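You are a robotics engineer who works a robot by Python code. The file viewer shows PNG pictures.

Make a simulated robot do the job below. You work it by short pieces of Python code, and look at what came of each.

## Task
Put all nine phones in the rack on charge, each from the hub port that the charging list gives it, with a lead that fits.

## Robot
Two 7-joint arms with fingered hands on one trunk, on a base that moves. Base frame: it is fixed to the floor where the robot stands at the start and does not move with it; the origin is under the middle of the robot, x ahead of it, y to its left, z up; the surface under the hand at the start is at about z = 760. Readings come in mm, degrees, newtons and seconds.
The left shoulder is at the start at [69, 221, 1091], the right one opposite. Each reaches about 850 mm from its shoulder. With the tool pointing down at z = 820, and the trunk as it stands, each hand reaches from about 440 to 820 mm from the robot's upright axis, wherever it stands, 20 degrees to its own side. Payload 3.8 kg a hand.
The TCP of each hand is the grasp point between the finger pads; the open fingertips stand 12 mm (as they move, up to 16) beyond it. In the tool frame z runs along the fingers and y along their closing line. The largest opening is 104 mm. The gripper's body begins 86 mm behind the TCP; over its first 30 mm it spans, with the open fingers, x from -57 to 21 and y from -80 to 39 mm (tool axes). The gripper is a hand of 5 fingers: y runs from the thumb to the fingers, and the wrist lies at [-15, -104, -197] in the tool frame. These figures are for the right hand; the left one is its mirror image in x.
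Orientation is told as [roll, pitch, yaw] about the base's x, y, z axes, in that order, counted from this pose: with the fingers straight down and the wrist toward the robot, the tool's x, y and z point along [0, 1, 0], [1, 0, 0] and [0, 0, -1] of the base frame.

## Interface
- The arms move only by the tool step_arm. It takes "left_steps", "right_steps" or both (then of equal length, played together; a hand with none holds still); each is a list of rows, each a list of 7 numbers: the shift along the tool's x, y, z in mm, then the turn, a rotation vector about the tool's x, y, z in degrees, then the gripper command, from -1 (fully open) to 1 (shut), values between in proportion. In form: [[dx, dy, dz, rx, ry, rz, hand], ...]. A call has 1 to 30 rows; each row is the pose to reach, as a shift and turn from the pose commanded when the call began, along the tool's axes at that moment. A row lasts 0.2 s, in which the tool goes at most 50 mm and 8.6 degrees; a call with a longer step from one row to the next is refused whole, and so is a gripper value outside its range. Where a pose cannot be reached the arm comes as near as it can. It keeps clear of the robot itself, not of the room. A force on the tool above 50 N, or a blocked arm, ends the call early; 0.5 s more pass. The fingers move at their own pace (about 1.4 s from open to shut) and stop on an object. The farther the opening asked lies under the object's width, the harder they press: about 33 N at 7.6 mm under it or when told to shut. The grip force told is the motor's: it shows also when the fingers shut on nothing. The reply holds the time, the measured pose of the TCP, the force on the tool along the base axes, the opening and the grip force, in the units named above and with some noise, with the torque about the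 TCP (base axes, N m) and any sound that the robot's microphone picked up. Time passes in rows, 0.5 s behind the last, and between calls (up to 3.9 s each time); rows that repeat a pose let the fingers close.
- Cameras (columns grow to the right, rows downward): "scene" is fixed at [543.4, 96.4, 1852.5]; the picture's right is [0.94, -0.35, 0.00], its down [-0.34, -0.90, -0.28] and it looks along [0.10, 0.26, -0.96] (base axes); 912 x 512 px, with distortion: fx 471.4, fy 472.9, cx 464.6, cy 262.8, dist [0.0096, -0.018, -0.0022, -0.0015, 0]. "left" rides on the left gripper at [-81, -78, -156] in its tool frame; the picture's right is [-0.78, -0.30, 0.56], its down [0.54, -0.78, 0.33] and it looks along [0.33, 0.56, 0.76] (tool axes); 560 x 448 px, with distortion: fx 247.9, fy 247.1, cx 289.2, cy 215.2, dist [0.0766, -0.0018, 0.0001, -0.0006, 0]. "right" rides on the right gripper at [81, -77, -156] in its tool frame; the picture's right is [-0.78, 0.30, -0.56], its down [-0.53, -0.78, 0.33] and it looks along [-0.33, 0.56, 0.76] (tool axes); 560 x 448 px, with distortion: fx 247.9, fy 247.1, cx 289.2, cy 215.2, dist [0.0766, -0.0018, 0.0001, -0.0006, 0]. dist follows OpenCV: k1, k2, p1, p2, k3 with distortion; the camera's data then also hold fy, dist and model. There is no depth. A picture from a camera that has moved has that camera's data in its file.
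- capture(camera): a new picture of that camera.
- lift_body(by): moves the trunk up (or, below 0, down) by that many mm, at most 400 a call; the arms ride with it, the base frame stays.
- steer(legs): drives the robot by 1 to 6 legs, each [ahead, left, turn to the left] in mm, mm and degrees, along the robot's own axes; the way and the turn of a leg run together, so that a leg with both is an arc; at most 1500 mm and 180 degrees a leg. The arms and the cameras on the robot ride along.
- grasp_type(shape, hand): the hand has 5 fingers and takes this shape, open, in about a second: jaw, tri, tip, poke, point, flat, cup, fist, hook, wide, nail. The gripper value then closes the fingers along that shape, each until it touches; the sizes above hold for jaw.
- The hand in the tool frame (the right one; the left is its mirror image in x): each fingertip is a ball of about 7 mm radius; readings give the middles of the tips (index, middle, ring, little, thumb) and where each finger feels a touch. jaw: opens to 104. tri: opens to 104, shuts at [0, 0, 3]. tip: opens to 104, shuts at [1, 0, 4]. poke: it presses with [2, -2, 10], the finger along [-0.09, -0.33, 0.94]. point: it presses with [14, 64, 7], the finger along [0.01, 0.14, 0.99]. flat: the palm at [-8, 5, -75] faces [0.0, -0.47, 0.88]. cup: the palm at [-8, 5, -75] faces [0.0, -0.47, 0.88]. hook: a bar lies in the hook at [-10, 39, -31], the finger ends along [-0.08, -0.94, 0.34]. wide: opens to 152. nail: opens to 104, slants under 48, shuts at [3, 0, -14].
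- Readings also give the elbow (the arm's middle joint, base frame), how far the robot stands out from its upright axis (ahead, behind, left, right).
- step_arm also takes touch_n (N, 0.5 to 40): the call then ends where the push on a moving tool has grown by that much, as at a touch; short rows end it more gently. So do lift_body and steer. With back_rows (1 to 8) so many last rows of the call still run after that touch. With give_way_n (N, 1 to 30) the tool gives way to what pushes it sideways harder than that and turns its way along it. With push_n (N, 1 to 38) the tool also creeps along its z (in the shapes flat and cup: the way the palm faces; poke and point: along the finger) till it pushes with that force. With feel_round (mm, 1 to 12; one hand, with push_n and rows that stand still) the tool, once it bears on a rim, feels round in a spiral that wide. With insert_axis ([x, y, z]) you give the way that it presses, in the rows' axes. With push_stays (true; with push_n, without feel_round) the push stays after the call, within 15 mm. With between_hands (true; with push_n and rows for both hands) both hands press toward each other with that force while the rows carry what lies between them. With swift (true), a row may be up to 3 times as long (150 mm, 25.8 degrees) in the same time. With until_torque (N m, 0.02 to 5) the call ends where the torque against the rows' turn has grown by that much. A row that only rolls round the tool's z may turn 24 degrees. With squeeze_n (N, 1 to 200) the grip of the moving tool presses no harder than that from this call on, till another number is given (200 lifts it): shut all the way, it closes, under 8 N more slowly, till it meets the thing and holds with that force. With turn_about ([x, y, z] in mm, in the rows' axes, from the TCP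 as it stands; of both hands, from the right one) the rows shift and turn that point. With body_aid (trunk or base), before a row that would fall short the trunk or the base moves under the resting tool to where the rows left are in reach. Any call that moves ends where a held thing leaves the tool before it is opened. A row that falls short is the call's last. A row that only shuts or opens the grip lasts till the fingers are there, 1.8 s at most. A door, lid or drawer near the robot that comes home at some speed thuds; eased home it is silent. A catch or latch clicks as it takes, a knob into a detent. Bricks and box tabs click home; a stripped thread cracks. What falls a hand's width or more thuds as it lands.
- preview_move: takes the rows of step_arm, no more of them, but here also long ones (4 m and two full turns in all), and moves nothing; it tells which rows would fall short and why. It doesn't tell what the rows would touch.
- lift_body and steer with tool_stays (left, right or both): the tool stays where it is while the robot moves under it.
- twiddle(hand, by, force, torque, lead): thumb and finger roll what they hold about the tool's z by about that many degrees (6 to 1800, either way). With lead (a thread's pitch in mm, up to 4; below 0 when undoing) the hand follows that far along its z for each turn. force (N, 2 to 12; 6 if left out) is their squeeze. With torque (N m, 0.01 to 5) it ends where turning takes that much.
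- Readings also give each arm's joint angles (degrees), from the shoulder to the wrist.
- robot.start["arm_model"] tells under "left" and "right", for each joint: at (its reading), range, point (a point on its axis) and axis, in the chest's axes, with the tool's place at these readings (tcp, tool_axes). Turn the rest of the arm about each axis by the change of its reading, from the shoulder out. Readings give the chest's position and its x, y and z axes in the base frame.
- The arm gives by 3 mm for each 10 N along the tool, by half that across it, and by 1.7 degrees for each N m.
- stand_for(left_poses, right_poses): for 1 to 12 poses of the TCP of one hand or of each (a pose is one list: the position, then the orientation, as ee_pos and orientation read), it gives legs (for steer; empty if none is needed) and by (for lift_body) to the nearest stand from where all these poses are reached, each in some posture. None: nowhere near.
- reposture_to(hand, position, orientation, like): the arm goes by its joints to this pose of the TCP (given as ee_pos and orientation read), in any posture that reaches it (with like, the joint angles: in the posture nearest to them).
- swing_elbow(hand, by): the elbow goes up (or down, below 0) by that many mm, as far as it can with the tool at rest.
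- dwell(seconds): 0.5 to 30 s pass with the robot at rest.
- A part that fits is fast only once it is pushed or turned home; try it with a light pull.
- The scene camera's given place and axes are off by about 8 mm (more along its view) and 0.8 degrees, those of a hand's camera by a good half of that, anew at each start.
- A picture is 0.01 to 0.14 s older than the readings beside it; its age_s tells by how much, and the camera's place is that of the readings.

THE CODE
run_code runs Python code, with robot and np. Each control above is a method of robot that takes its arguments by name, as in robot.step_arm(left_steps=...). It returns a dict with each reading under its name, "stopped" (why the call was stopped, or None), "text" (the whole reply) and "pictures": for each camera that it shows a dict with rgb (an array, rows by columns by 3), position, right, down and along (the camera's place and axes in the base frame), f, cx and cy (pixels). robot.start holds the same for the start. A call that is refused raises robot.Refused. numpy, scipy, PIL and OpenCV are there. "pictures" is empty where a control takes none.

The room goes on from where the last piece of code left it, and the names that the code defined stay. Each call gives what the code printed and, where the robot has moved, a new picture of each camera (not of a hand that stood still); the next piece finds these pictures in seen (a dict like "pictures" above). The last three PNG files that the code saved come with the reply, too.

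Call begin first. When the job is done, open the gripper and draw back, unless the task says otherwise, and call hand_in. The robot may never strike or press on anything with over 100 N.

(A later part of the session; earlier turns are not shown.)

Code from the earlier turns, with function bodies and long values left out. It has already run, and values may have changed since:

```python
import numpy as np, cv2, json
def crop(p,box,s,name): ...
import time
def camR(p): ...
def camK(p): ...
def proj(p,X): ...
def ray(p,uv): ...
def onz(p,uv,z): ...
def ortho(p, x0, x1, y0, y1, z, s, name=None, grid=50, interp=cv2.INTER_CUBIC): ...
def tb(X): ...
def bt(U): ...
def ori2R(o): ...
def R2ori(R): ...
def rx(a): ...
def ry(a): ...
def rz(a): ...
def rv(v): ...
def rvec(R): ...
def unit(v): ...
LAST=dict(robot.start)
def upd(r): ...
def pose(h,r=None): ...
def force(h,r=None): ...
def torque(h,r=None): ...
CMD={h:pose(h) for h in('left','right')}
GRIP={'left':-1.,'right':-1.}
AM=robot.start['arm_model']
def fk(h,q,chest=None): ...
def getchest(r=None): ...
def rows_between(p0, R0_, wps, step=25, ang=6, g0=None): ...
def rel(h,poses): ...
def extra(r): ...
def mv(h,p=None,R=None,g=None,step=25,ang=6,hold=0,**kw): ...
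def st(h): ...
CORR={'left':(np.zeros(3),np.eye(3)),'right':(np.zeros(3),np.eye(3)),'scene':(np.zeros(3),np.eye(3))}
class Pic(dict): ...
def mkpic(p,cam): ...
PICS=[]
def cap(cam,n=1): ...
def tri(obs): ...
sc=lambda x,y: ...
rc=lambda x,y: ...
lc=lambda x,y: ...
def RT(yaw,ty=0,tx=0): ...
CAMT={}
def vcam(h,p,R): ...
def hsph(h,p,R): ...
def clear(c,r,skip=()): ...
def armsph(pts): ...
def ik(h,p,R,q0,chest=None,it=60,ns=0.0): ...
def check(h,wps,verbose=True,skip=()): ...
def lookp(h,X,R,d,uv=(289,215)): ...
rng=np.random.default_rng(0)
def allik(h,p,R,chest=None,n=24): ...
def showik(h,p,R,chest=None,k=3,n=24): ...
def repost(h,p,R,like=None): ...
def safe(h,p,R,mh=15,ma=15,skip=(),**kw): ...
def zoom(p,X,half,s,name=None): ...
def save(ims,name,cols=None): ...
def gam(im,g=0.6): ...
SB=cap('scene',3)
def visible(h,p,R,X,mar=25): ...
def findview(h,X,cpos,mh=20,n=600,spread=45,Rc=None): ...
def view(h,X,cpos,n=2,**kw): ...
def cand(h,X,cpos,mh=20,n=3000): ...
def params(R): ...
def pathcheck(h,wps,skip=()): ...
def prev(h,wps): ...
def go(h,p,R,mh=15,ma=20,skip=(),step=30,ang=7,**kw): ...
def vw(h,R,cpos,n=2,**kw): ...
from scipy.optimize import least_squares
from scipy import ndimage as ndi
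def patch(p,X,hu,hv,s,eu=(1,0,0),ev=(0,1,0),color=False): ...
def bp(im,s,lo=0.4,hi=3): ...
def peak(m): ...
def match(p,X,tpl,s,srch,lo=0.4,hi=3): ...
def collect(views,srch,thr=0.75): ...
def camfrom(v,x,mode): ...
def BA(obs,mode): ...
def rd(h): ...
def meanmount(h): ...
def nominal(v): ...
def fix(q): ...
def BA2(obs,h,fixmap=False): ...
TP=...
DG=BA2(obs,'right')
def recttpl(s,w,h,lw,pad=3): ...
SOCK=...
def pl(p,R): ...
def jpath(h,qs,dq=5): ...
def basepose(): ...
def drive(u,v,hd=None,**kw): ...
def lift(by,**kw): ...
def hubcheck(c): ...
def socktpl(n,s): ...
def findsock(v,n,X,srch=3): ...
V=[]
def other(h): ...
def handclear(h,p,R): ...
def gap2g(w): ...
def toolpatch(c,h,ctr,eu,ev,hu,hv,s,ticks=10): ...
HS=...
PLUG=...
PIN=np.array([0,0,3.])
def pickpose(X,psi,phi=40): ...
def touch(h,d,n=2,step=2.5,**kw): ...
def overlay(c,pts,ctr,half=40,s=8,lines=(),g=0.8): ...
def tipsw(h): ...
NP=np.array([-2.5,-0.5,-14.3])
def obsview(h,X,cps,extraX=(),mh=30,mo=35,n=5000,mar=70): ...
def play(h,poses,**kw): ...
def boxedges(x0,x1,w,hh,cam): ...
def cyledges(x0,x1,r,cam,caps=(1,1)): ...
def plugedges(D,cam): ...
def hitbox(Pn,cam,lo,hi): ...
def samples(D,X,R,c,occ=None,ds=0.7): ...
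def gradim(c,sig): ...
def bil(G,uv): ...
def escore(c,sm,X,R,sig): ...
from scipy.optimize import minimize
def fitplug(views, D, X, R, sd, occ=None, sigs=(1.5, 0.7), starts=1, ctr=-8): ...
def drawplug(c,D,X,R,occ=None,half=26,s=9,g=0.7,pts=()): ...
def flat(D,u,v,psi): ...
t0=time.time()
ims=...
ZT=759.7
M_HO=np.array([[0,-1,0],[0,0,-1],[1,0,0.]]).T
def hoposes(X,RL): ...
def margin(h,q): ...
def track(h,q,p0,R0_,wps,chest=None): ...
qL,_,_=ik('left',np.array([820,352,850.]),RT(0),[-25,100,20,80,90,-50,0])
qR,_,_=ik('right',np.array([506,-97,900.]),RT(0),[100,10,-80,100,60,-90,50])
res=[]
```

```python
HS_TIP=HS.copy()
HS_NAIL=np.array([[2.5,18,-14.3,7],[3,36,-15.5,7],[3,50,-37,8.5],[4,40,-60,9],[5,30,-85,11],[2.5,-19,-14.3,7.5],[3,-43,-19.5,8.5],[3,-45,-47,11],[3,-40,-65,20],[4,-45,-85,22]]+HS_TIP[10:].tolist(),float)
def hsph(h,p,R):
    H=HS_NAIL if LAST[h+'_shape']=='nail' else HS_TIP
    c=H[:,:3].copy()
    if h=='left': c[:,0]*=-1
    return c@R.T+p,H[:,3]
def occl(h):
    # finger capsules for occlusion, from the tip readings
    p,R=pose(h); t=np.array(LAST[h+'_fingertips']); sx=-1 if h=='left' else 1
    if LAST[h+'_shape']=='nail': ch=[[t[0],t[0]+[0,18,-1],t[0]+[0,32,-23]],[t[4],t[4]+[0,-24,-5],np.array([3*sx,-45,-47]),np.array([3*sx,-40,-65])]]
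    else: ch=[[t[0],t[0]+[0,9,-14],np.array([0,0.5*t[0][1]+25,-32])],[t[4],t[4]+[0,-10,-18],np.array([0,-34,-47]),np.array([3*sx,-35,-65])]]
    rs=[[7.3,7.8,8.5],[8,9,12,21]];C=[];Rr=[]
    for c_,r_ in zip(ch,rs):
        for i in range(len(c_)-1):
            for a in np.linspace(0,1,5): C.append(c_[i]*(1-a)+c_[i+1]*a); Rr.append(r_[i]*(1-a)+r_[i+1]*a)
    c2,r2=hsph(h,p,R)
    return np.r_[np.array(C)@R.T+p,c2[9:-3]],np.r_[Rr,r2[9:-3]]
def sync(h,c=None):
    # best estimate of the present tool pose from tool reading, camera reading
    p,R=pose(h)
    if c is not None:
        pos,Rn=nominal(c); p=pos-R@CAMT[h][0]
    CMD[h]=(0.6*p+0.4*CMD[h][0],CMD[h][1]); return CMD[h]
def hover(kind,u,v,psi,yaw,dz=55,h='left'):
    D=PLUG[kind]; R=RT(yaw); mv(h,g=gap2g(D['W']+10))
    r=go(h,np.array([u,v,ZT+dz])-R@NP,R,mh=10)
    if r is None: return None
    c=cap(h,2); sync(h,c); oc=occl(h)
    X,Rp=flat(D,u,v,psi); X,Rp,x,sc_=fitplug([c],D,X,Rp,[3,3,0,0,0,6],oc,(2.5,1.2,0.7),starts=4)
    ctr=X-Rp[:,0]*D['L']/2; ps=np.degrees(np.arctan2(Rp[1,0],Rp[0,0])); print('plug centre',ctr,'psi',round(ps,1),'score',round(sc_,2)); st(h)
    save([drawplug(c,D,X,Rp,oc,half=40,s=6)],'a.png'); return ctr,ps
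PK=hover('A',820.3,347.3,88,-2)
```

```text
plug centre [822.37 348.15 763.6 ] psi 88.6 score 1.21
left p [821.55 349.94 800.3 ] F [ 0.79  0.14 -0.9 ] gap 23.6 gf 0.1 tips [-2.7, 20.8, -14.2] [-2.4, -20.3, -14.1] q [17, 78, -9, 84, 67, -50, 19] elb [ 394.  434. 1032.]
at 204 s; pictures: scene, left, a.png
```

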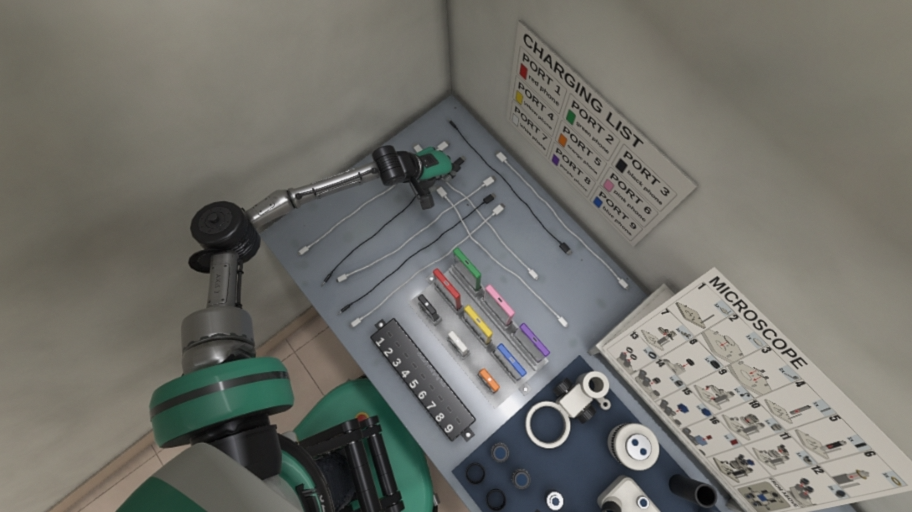

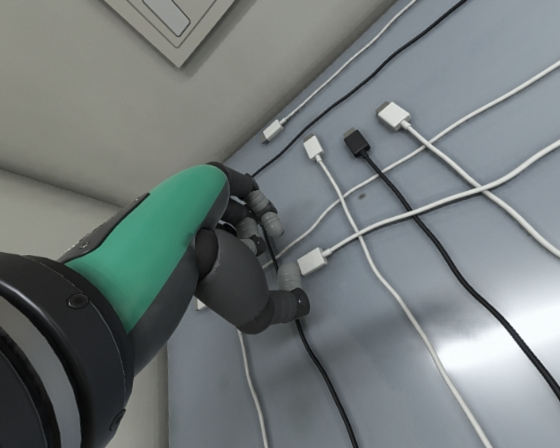

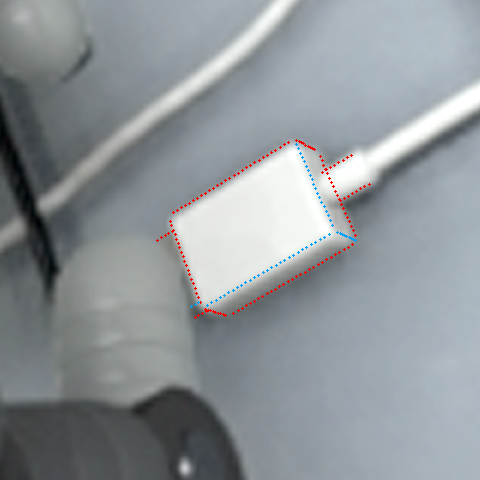

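```python
def nailpick(kind,ctr,psi,yaw,h='left',along=0,sq=6,up=40):
    D=PLUG[kind]; R=RT(yaw); X=np.asarray(ctr,float)+along*np.array([np.cos(np.radians(psi)),np.sin(np.radians(psi)),0])
    npn=NP*[1 if h=='left' else -1,1,1]
    mv(h,np.r_[X[:2],ZT+15]-R@npn,R,step=15)
    r=touch(h,[0,0,-13],2,1.0); z=pose(h)[0][2]
    r=mv(h,g=1,hold=6,squeeze_n=5,push_n=3); g1=LAST[h+'_finger_gap']
    r=mv(h,CMD[h][0]+[0,0,up],step=8,hold=1,squeeze_n=sq); print('touch z',z,'gap',g1); st(h)
    c=cap(h); p,R=pose(h); save([overlay(c,[],p+R@npn,40,6,g=0.6)],'a.png'); return r
r=nailpick('A',PK[0]+[-0.7,0,0],PK[1],PK[1]-90)
```

```text
touch z 752.3 gap 10.4
left p [820.93 352.07 790.4 ] F [-0.75  0.27 -0.4 ] gap 9.9 gf 6.4 tips [-4.3, 11.3, -14.8] [-2.5, -14.8, -14.3] q [17, 76, -10, 84, 65, -49, 19] elb [ 397.  430. 1020.]
at 213 s; pictures: scene, left, a.png
```

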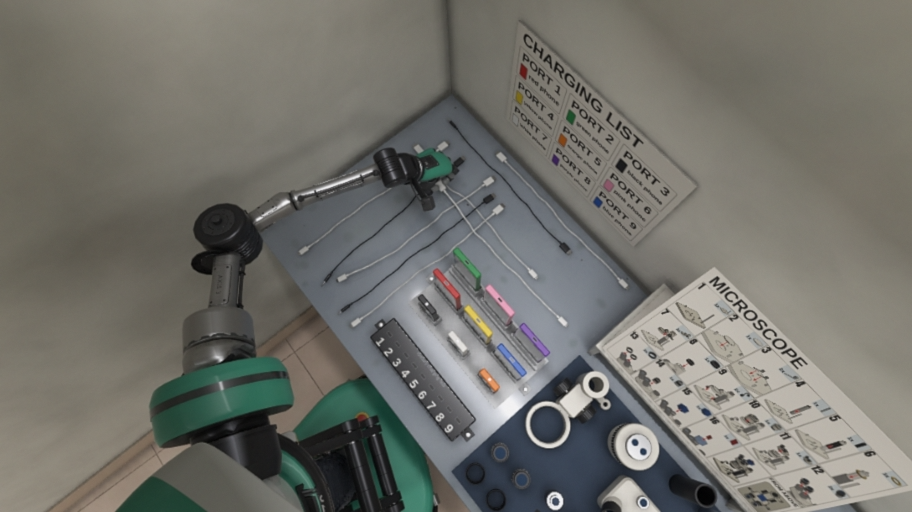

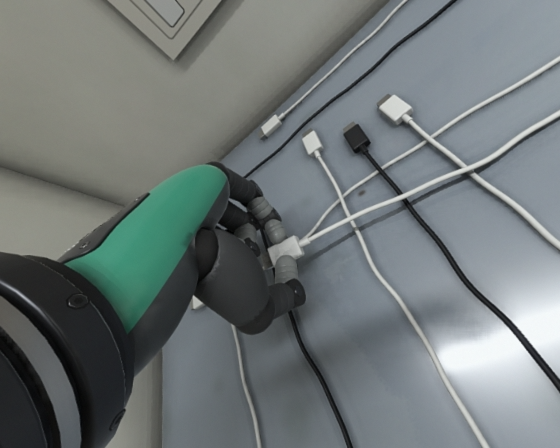

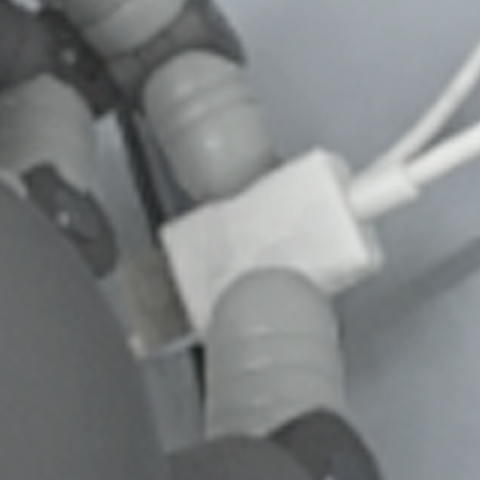

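```python
def path(h,wps,step=20,ang=5,mh=10,ma=20,skip=(),**kw):
    wps=[(np.asarray(p,float),R) for p,R in wps]
    mh=min(mh,clear(*hsph(h,*CMD[h]),skip)[0]-1)
    bh,ba,em=pathcheck(h,wps,skip); txt=prev(h,wps)
    if bh[0]<mh or ba[0]<ma or 'fall short' in txt: print('NOT MOVED',bh,ba,round(em,1),txt[:260]); return None
    ps=rows_between(*CMD[h],[(a,b,GRIP[h]) for a,b in wps],step,ang); return play(h,ps+[ps[-1]],**kw)
r=path('left',[([815,330,950],RT(-10,15,-10)),([810,290,1130],RT(-20,30,-25))]); st('left')
c1=cap('scene')
r=path('left',[([805,280,1200],RT(-25,30,-30))],step=10); st('left')
save([c1['rgb'][100:400,300:700],cap('scene')['rgb'][100:400,300:700]],'a.png')
```

```text
left p [ 812.18  289.35 1129.  ] F [-0.57 -0.11 -0.4 ] gap 9.8 gf 5.7 tips [-4.3, 11.3, -14.8] [-2.5, -14.8, -14.3] q [34, 123, -17, 108, 81, -31, 13] elb [ 321.  424. 1247.]
left p [ 803.62  281.48 1199.7 ] F [-0.3  -0.53 -0.5 ] gap 9.9 gf 5.8 tips [-3.2, 11.4, -13.8] [-2.5, -14.8, -14.3] q [41, 119, -12, 103, 98, -34, -9] elb [ 314.  435. 1226.]
at 219 s; pictures: scene, left, a.png
```

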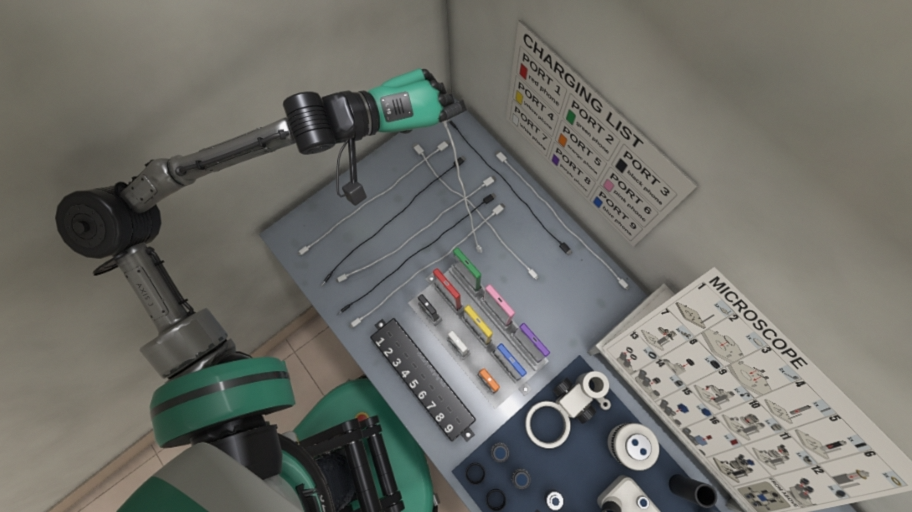

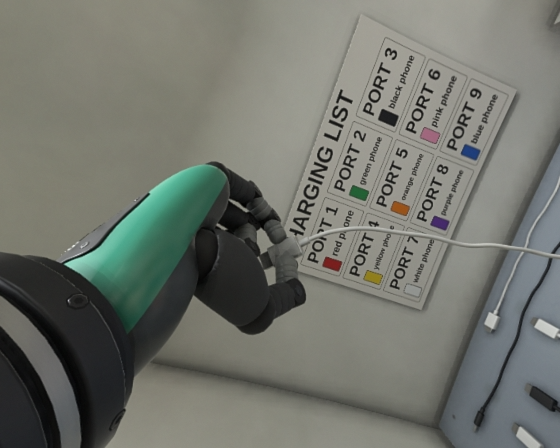

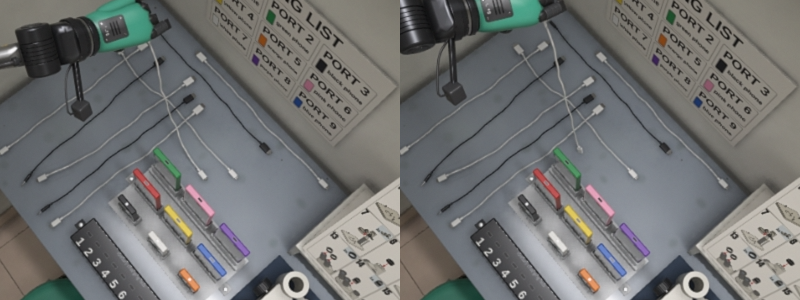

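```python
r=path('left',[([800,320,1240],RT(-30,30,-30)),([790,340,1280],RT(-30,30,-25))],step=8)
r=path('left',[([640,320,1320],RT(-45,35,-15))],step=12); st('left')
o=[]
for k in range(9):
    Y,c_=match(SB,DG[k]+[4,-8,0],TP[k],4,14,0.4,3); o.append((DG[k],proj(SB,Y),c_))
print([round(a[2],2) for a in o],[ (onz(SB,a[1],796)-a[0]).round(0)[:2].tolist() for a in o])
o=[a for a in o if a[2]>0.6]
for n,xy in {'red':(666,735),'black':(587,817),'yellow':(793,882),'pink':(880,799),'green':(747,648),'purple':(1020,957),'blue':(927,1038),'orange':(838,1117)}.items(): o.append((SOCK[n],np.array(sc(*xy)),1))
for X,xy in (([820.7,347.4,767],(646,370)),([899,220.5,767],(873,439)),([460,220,766],(307,891)),([1000,326,767],(884,229)),([467.5,443,766],(94,602))): o.append((np.array(X),np.array(sc(*xy)),1))
def res(x):
    q=dict(SB); q['position']=SB['pos0']+SB['R0'].T@x[:3]; q['right'],q['down'],q['along']=rv(x[3:])@SB['R0']
    return np.r_[(proj(q,np.array([a[0] for a in o]))-np.array([a[1] for a in o])).ravel()/0.3,x[:3]/10,x[3:]/1]
sol=least_squares(res,np.zeros(6),loss='soft_l1'); print(sol.x,(sol.fun[:-6]*0.3).reshape(-1,2).round(1).tolist())
CORR['scene']=(sol.x[:3],rv(sol.x[3:]))
for v in PICS: fix(v)
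upd(robot.dwell(seconds=2))
ims=[]
for i in range(4):
    c1=cap('scene'); ims.append(cv2.resize(c1['rgb'][200:320,360:460],None,fx=4,fy=4,interpolation=cv2.INTER_CUBIC)); upd(robot.dwell(seconds=0.5))
save(ims,'a.png')
```

```text
left p [ 640.71  318.03 1320.4 ] F [-0.42 -0.28 -0.1 ] gap 8.9 gf 6.1 tips [-3.2, 11.4, -13.8] [-1.5, -13.5, -15.5] q [59, 121, 0, 95, 121, -75, -38] elb [ 262.  443. 1223.]
[np.float32(0.92), np.float32(0.92), np.float32(0.88), np.float32(0.84), np.float32(0.89), np.float32(0.88), np.float32(0.92), np.float32(0.91), np.float32(0.93)] [[5.0, -14.0], [5.0, -15.0], [4.0, -14.0], [4.0, -14.0], [4.0, -14.0], [3.0, -14.0], [3.0, -14.0], [3.0, -14.0], [2.0, -14.0]]
[-7.81 -6.18  0.16 -0.18  0.3   0.32] [[-0.1, 0.2], [-0.1, 0.1], [-0.1, 0.1], [-0.0, 0.0], [0.0, -0.0], [-0.0, -0.0], [-0.1, -0.1], [-0.0, -0.1], [-0.0, -0.2], [-0.2, -0.6], [0.0, -0.2], [0.1, -0.1], [0.0, 0.2], [0.2, 0.5], [-0.2, -0.0], [0.1, -0.0], [0.1, -0.0], [0.2, -0.1], [0.1, 0.0], [-1.0, 0.2], [-0.0, -0.2], [0.3, 0.2]]
at 233 s; pictures: scene, left, a.png
```

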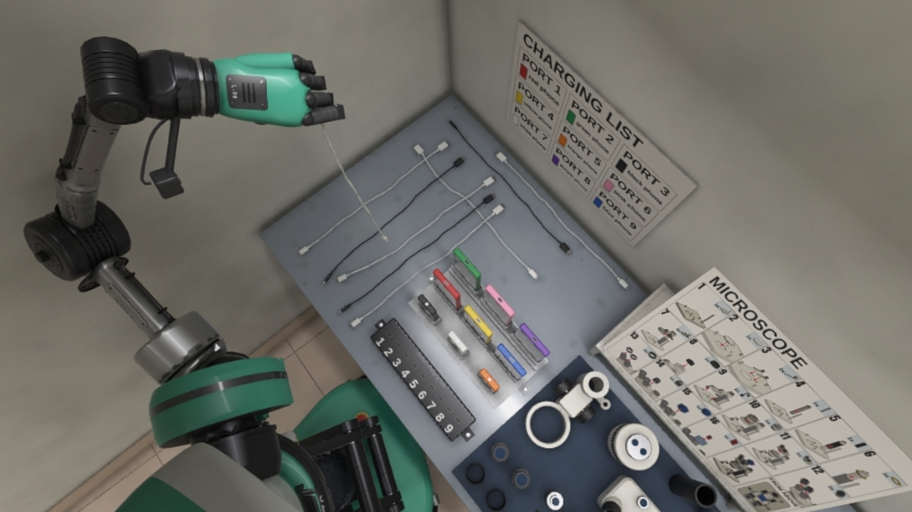

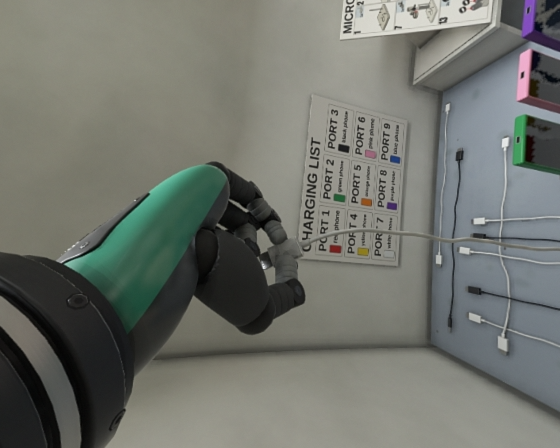

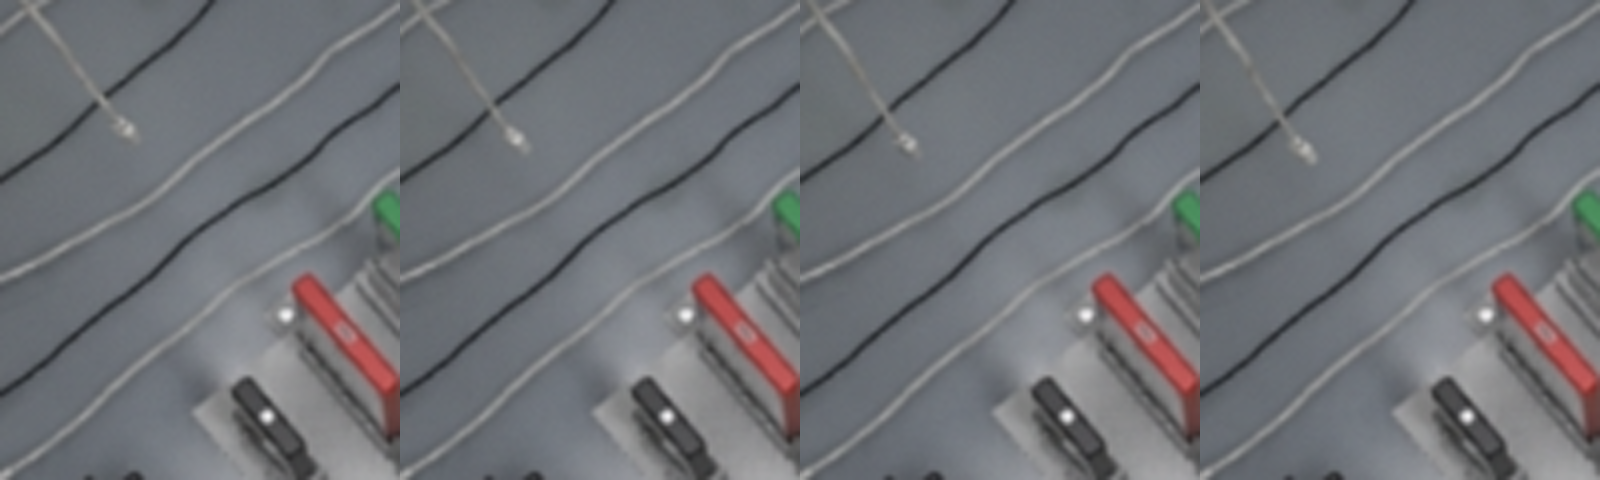

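```python
def scenediff(c,box=(350,200,450,290)):
    d=(c['rgb'].astype(np.float32)-SB['rgb']).mean(2); d=cv2.GaussianBlur(d,(0,0),1.2)[box[1]:box[3],box[0]:box[2]]
    i,j=np.unravel_index(d.argmax(),d.shape); w=np.maximum(d[i-2:i+3,j-2:j+3]-0.5*d.max(),0); a,b=ndi.center_of_mass(w)
    return np.array([box[0]+j-2+b,box[1]+i-2+a])
ims=[]
for dt in(0.5,0.7,0.8,0.5,3,0.5,0.7,5):
    upd(robot.dwell(seconds=dt)); c1=cap('scene'); ims.append(cv2.resize(c1['rgb'][215:265,360:410],None,fx=4,fy=4,interpolation=cv2.INTER_CUBIC)); print(LAST['t'],c1['age_s'],LAST['left_finger_gap'])
save(ims,'a.png')
```

```text
233.6 0.041 8.4
234.3 0.073 8.4
235.1 0.071 8.4
235.7 0.046 8.4
238.7 0.04 8.4
239.2 0.082 8.4
239.9 0.047 8.4
244.9 0.103 8.4
at 245 s; pictures: scene, a.png
```

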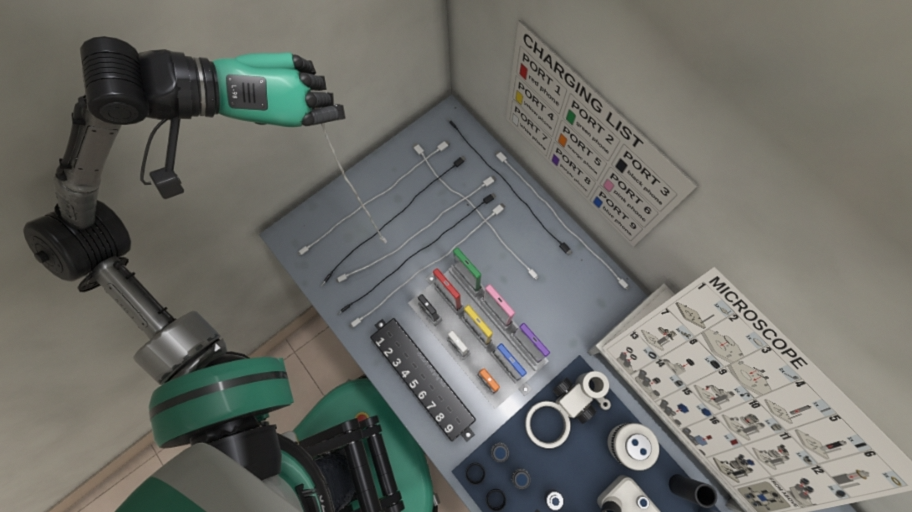

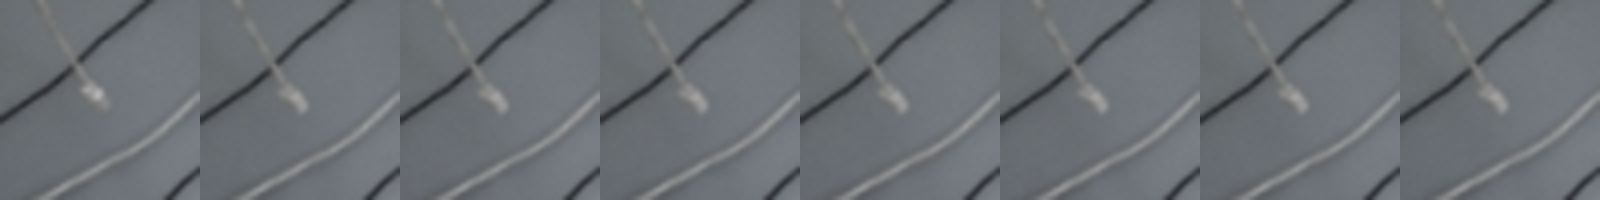

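```python
X0=onz(c1,(383.5,240),885); print(X0)
upd(robot.grasp_type(shape='tip',hand='right')); mv('right',g=gap2g(30))
R=RT(10,30); p=X0+[-10,-70,45]-R@PIN
print(clear(*hsph('right',p,R)))
r=go('right',p,R); st('right')
cA=cap('right',2)
```

```text
[622.41 293.49 885.  ]
(22.1, 'row2', 18)
right p [611.61 223.72 932.2 ] F [ 0.06 -0.13  0.6 ] gap 28.8 gf 0.0 tips [0.0, 22.0, 3.8] [1.1, -22.6, 2.8] q [100, -19, -89, 75, 60, -53, 83] elb [ 410. -211. 1090.]
at 252 s; pictures: scene, right
```

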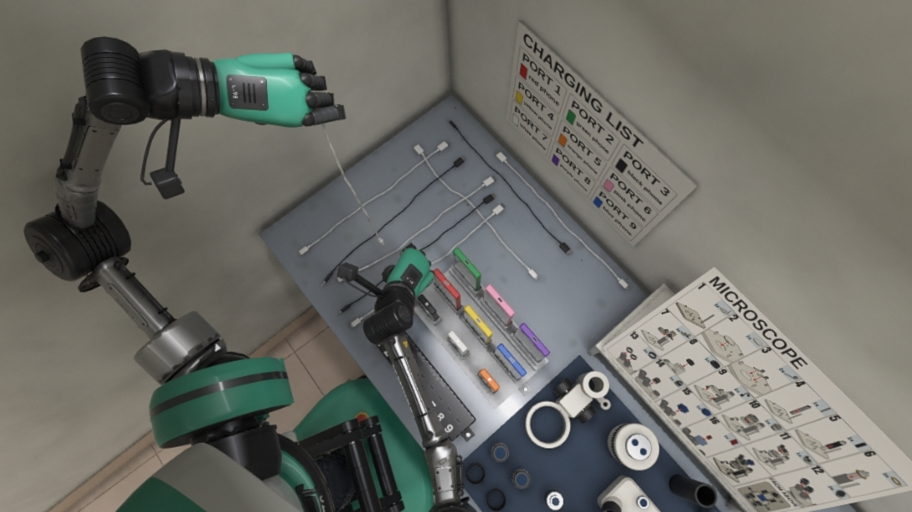

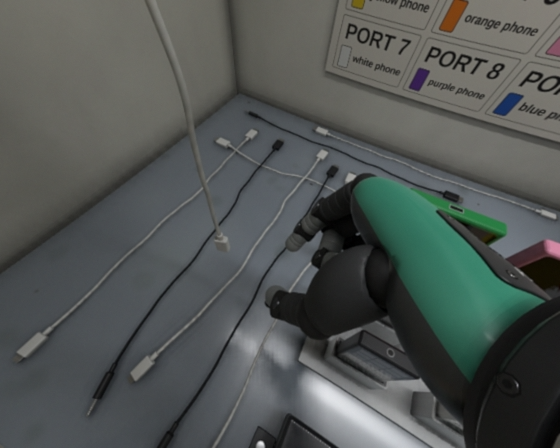

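```python
mv('right',CMD['right'][0]+[-70,-70,50])
r=path('left',[([560,265,1350],RT(-45,35,-15))],step=12); st('left')
upd(robot.dwell(seconds=6))
X0=X0+[-80,-53,30]
r=go('right',X0+[-10,-70,45],RT(10,30)); cA=cap('right',2)
r=go('right',X0+[10,-80,30],RT(40,-10,-30)); cB=cap('right',2); st('right')
c1=cap('scene')
print(proj(cA,X0),proj(cB,X0),proj(c1,X0))
save([gam(zoom(cA,X0,50,5)),gam(zoom(cB,X0,50,5)),gam(zoom(c1,X0,50,5))],'a.png')
```

```text
left p [ 559.85  267.54 1348.9 ] F [ 0.98  0.07 -0.4 ] gap 8.2 gf 5.8 tips [-3.1, 11.1, -13.1] [-3.0, -14.3, -14.8] q [62, 128, 7, 101, 128, -80, -29] elb [ 228.  430. 1233.]
right p [552.18 160.67 945.4 ] F [-0.69  0.46 -0.3 ] gap 28.8 gf 0.1 tips [0.0, 22.0, 3.8] [1.1, -22.6, 2.8] q [100, -5, -94, 110, 22, -61, 69] elb [ 408. -285. 1088.]
[226.61 242.45] [207.57 204.16] [365.58 277.49]
at 265 s; pictures: scene, right, left, a.png
```

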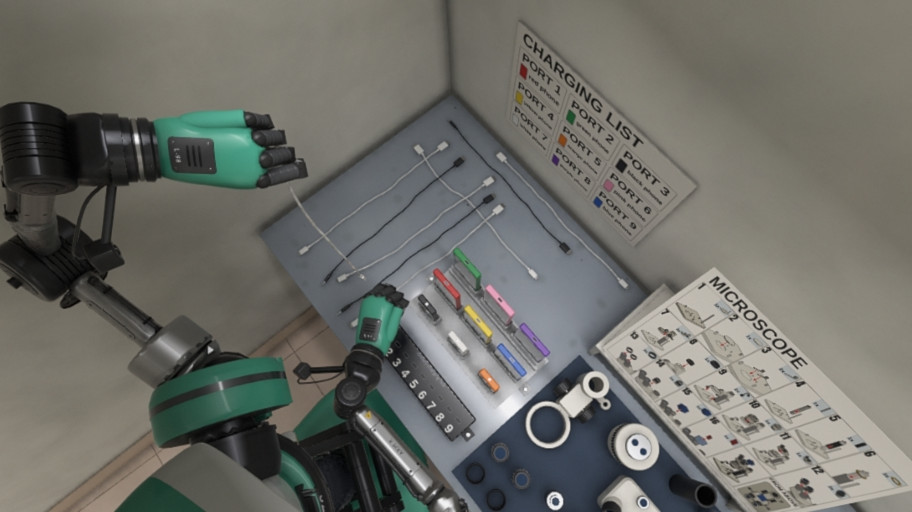

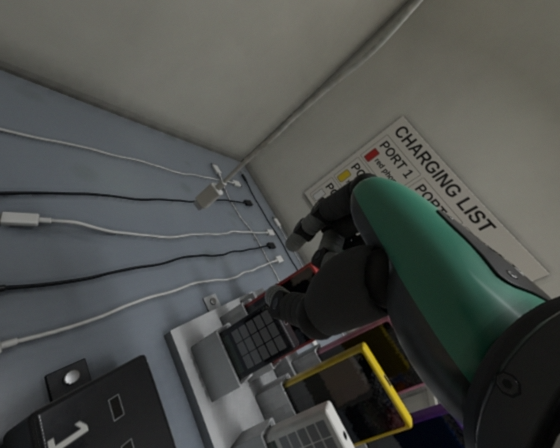

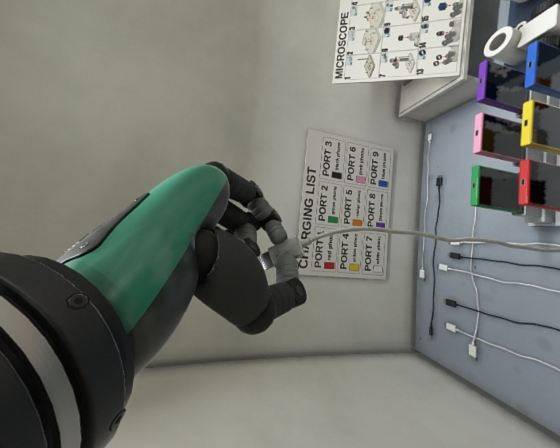

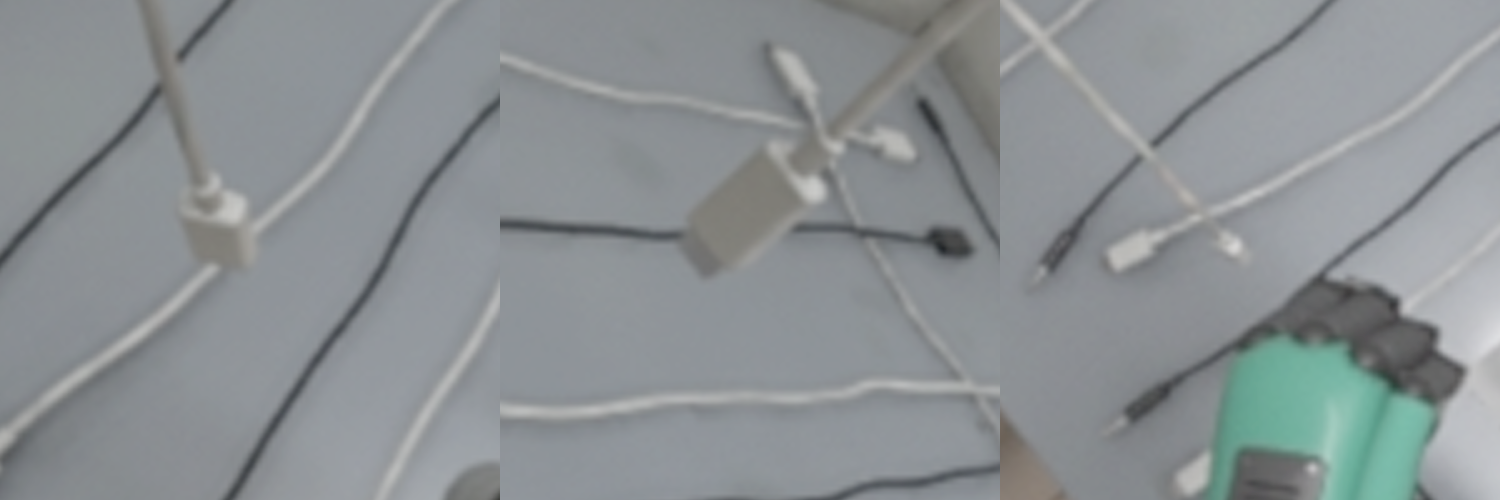

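```python
def zc(c,X,half,s,xy): return proj(c,X)-half+np.array(xy,float)/s
def hangR(yaw):   # tip down, thickness axis at azimuth yaw
    a=np.array([0,0,-1.]);n=np.array([np.cos(np.radians(yaw)),np.sin(np.radians(yaw)),0]); return np.array([a,np.cross(n,a),n]).T
def descr(X,R): 
    n=R[:,2]; y=(np.degrees(np.arctan2(n[1],n[0]))+90)%180-90; return f'front {X.round(1)} axis {R[:,0].round(3)} yaw {y:.1f}'
def fithang(views,kind,Xrear,occ=None,yaws=range(-75,90,30),sdp=2):
    D=PLUG[kind];o=[]
    for y in ([0,0,0] if kind=='J' else yaws):
        R=hangR(y); X,R,x,s_=fitplug(views,D,Xrear+R[:,0]*D['L'],R,[sdp,sdp,sdp,0 if kind=='J' else 15,6,6],occ,(1.5,0.7),starts=2 if kind=='J' else 1,ctr=-D['L'])
        o.append((sum(escore(c,samples(D,X,R,c,occ),X,R,0.7) for c in views),X,R))
    o.sort(key=lambda a:-a[0]); s_,X,R=o[0]
    X,R,x,_=fitplug(views,D,X,R,[1,1,1,0 if kind=='J' else 6,4,4],occ,(0.7,),starts=1)
    print([(round(a[0]),descr(a[1],a[2])[-9:]) for a in o[:3]]); print(descr(X,R)); return X,R
Xr,e=tri([(cA,zc(cA,X0,50,5,(211,203))),(cB,zc(cB,X0,50,5,(300,172)))]); print(Xr,e)
Xp,Rp=fithang([cA,cB],'C',Xr)
save([drawplug(c,PLUG['C'],Xp,Rp) for c in(cA,cB)],'a.png')
```

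```text
[540.86 244.92 931.61] [0.8, 0.9]
[(236, ' yaw 15.6'), (233, ' yaw 33.6'), (233, ' yaw 40.5')]
front [541.5 245.6 911. ] axis [ 0.06  0.04 -1.  ] yaw 16.1
at 265 s; pictures: a.png
```

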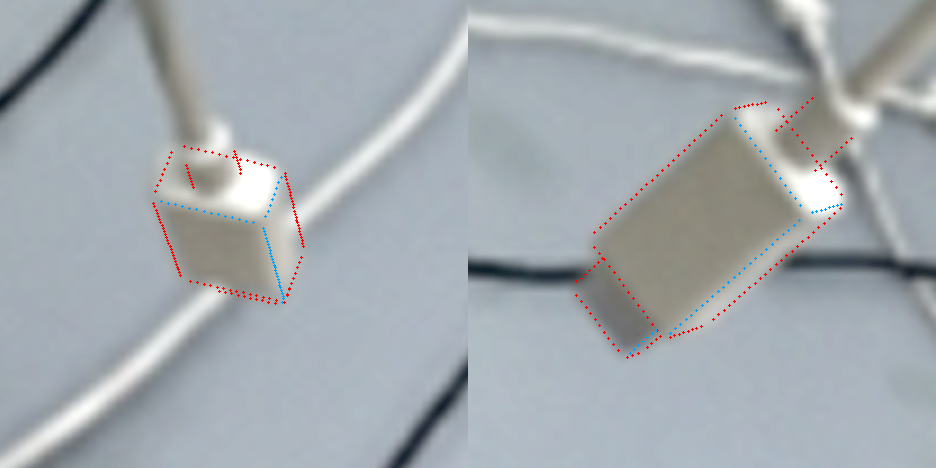

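```python
def grasppose(h,X,R,d,th=25):
    Rt=np.array([R[:,1],R[:,2],R[:,0]]).T@ry(th if h=='right' else -th)
    return X-R[:,0]*d-Rt@[0,-0.4,3.3],Rt
pg,Rg=grasppose('right',Xp,Rp,12.5); print(pg,params(Rg))
sync('right',cB)
r=path('right',[(pg-Rp[:,1]*50+[0,0,10],Rg)]); c=cap('right'); sync('right',c)
r=path('right',[(pg,Rg)],step=8); st('right')
c=cap('right',2); oc=occl('right')
X2,R2,x,s_=fitplug([c],PLUG['C'],Xp,Rp,[0.3,1.5,1.5,4,2,2],oc,(1.2,0.7),starts=2); print(x,s_)
print('tips in plug frame',(tipsw('right')-X2)@R2)
save([drawplug(c,PLUG['C'],X2,R2,oc,half=35,pts=tipsw('right'))],'a.png')
```

```text
[541.3  243.67 926.48] [18.14 26.37 -4.52]
right p [541.58 243.49 926.8 ] F [-0.36  0.77  0.3 ] gap 28.8 gf 0.1 tips [0.0, 22.0, 3.8] [1.1, -22.6, 2.8] q [97, -19, -88, 87, 50, -59, 88] elb [ 408. -212. 1076.]
[-0.05  0.39  2.22 -1.58  0.25 -2.01] 0.4315327916940462
tips in plug frame [[-12.32  -1.21  20.37]
 [-13.66   0.72 -24.19]]
at 270 s; pictures: scene, right, a.png
```

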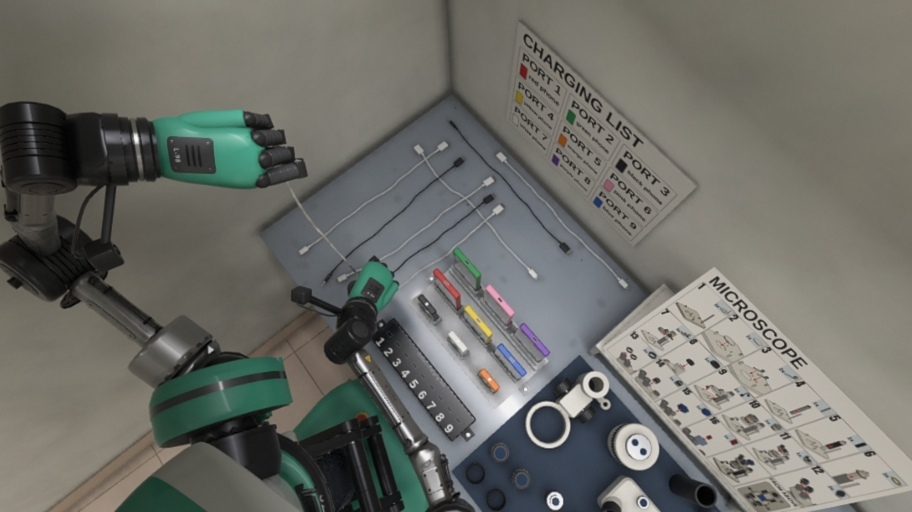

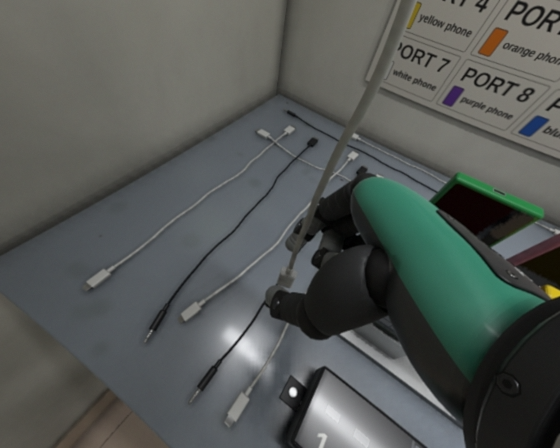

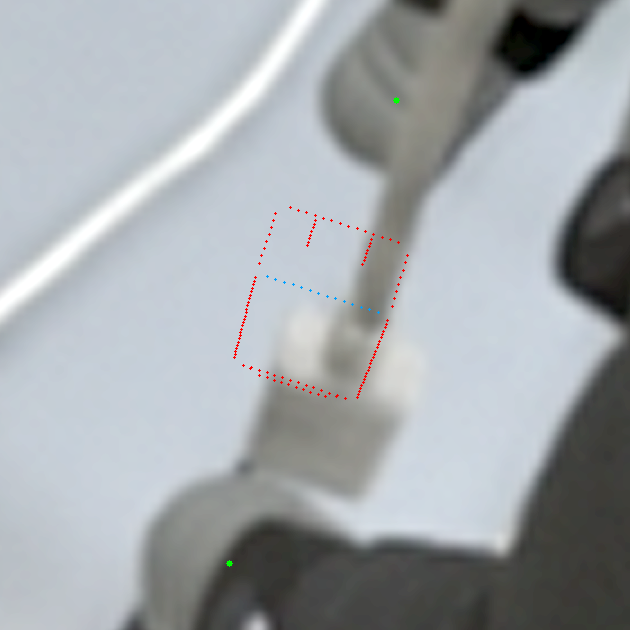

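```python
upd(robot.dwell(seconds=5)); c2=cap('right',2); cl=cap('left'); st('left')
save([drawplug(c2,PLUG['C'],Xp,Rp,oc,half=35,pts=tipsw('right')),cv2.resize(gam(cl['rgb'][190:330,220:360]),(630,630),interpolation=cv2.INTER_CUBIC)],'a.png')
```

```text
left p [ 559.72  267.47 1349.1 ] F [ 0.1   0.28 -0.2 ] gap 8.9 gf 5.8 tips [-3.0, 11.0, -12.4] [-1.6, -14.1, -14.8] q [62, 128, 7, 102, 128, -80, -29] elb [ 224.  435. 1233.]
at 275 s; pictures: scene, a.png
```

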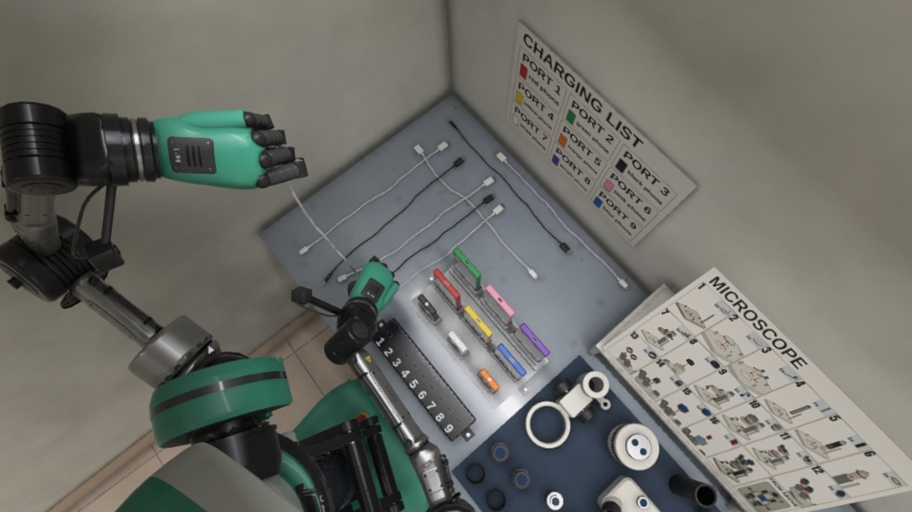

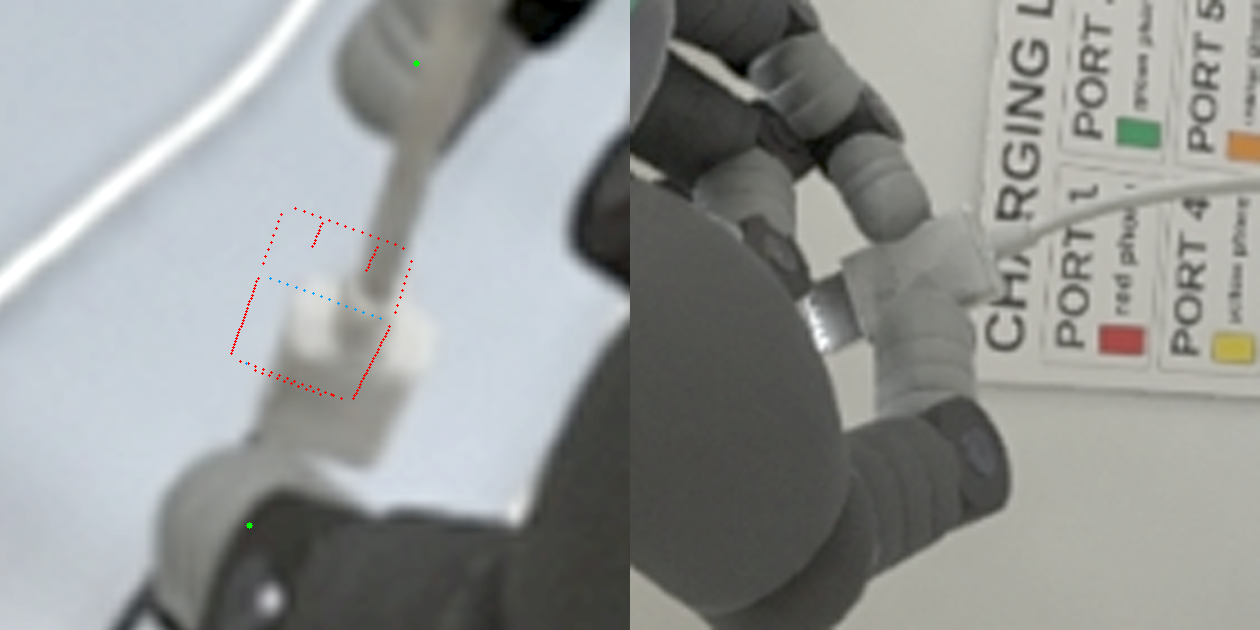

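```python
Xr=onz(c2,zc(c2,Xp+Rp@[-8,0,0],35,9,(358,335)),(Xp-Rp[:,0]*20.5)[2]); print(Xr)
X2,R2,x,s_=fitplug([c2],PLUG['C'],Xr+Rp[:,0]*20.5,Rp,[0.3,1.5,1.5,5,3,3],oc,(1.2,0.7),starts=3); print(x,s_,descr(X2,R2))
i1=drawplug(c2,PLUG['C'],X2,R2,oc,half=30,s=7,pts=tipsw('right'))
pg,Rg=grasppose('right',X2,R2,12.5); sync('right',c2)
mv('right',pg,Rg,g=gap2g(18),step=4,hold=3)
c=cap('right',2); oc=occl('right')
X3,R3,x,s_=fitplug([c],PLUG['C'],X2,R2,[0.3,1.5,1.5,4,2,2],oc,(1.2,0.7),starts=3); print(x,s_)
print('tips in plug frame',(tipsw('right')-X3)@R3)
save([i1,drawplug(c,PLUG['C'],X3,R3,oc,half=30,s=7,pts=tipsw('right'))],'a.png')
```

```text
[535.96 239.83 931.49]
[-0.   -0.13  0.02 -2.58  1.5  -1.62] 0.660788685660897 front [537.1 240.3 911. ] axis [ 0.04  0.01 -1.  ] yaw 18.7
[ 0.08  1.01 -1.14 -1.11  0.99 -0.59] 0.6367567938884727
tips in plug frame [[-13.42  -0.3   17.63]
 [-13.57   0.08 -16.38]]
at 276 s; pictures: scene, right, a.png
```

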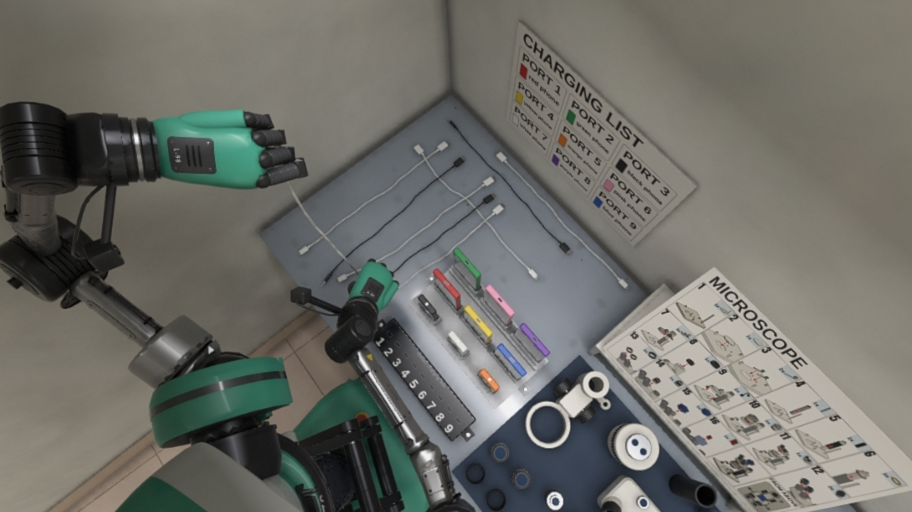

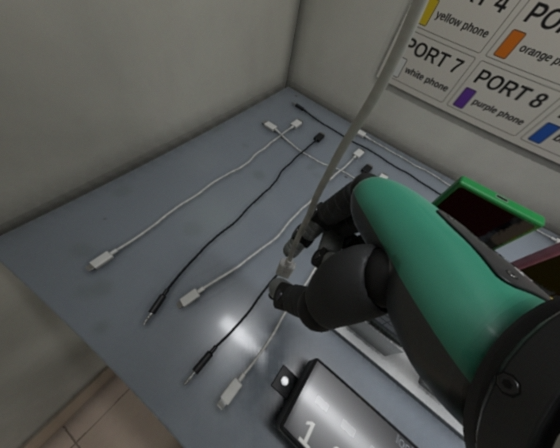

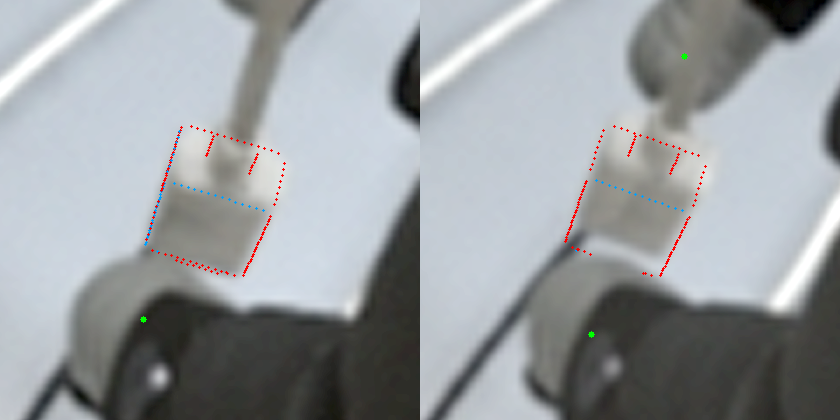

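```python
r=mv('right',g=1,hold=5,squeeze_n=7); st('right'); print(extra(r))
c=cap('right',2); oc=occl('right')
save([drawplug(c,PLUG['C'],X3,R3,oc,half=30,s=9,pts=tipsw('right'))],'a.png')
```

```text
right p [537.26 240.04 927.6 ] F [0.13 0.38 0.7 ] gap 2.3 gf 6.6 tips [1.0, 7.5, 4.0] [0.7, -9.1, 2.8] q [98, -19, -88, 86, 54, -59, 83] elb [ 410. -211. 1080.]
right joints allow a turn about the tool's z of: [10.0, -80.0]
at 279 s; pictures: scene, right, a.png
```

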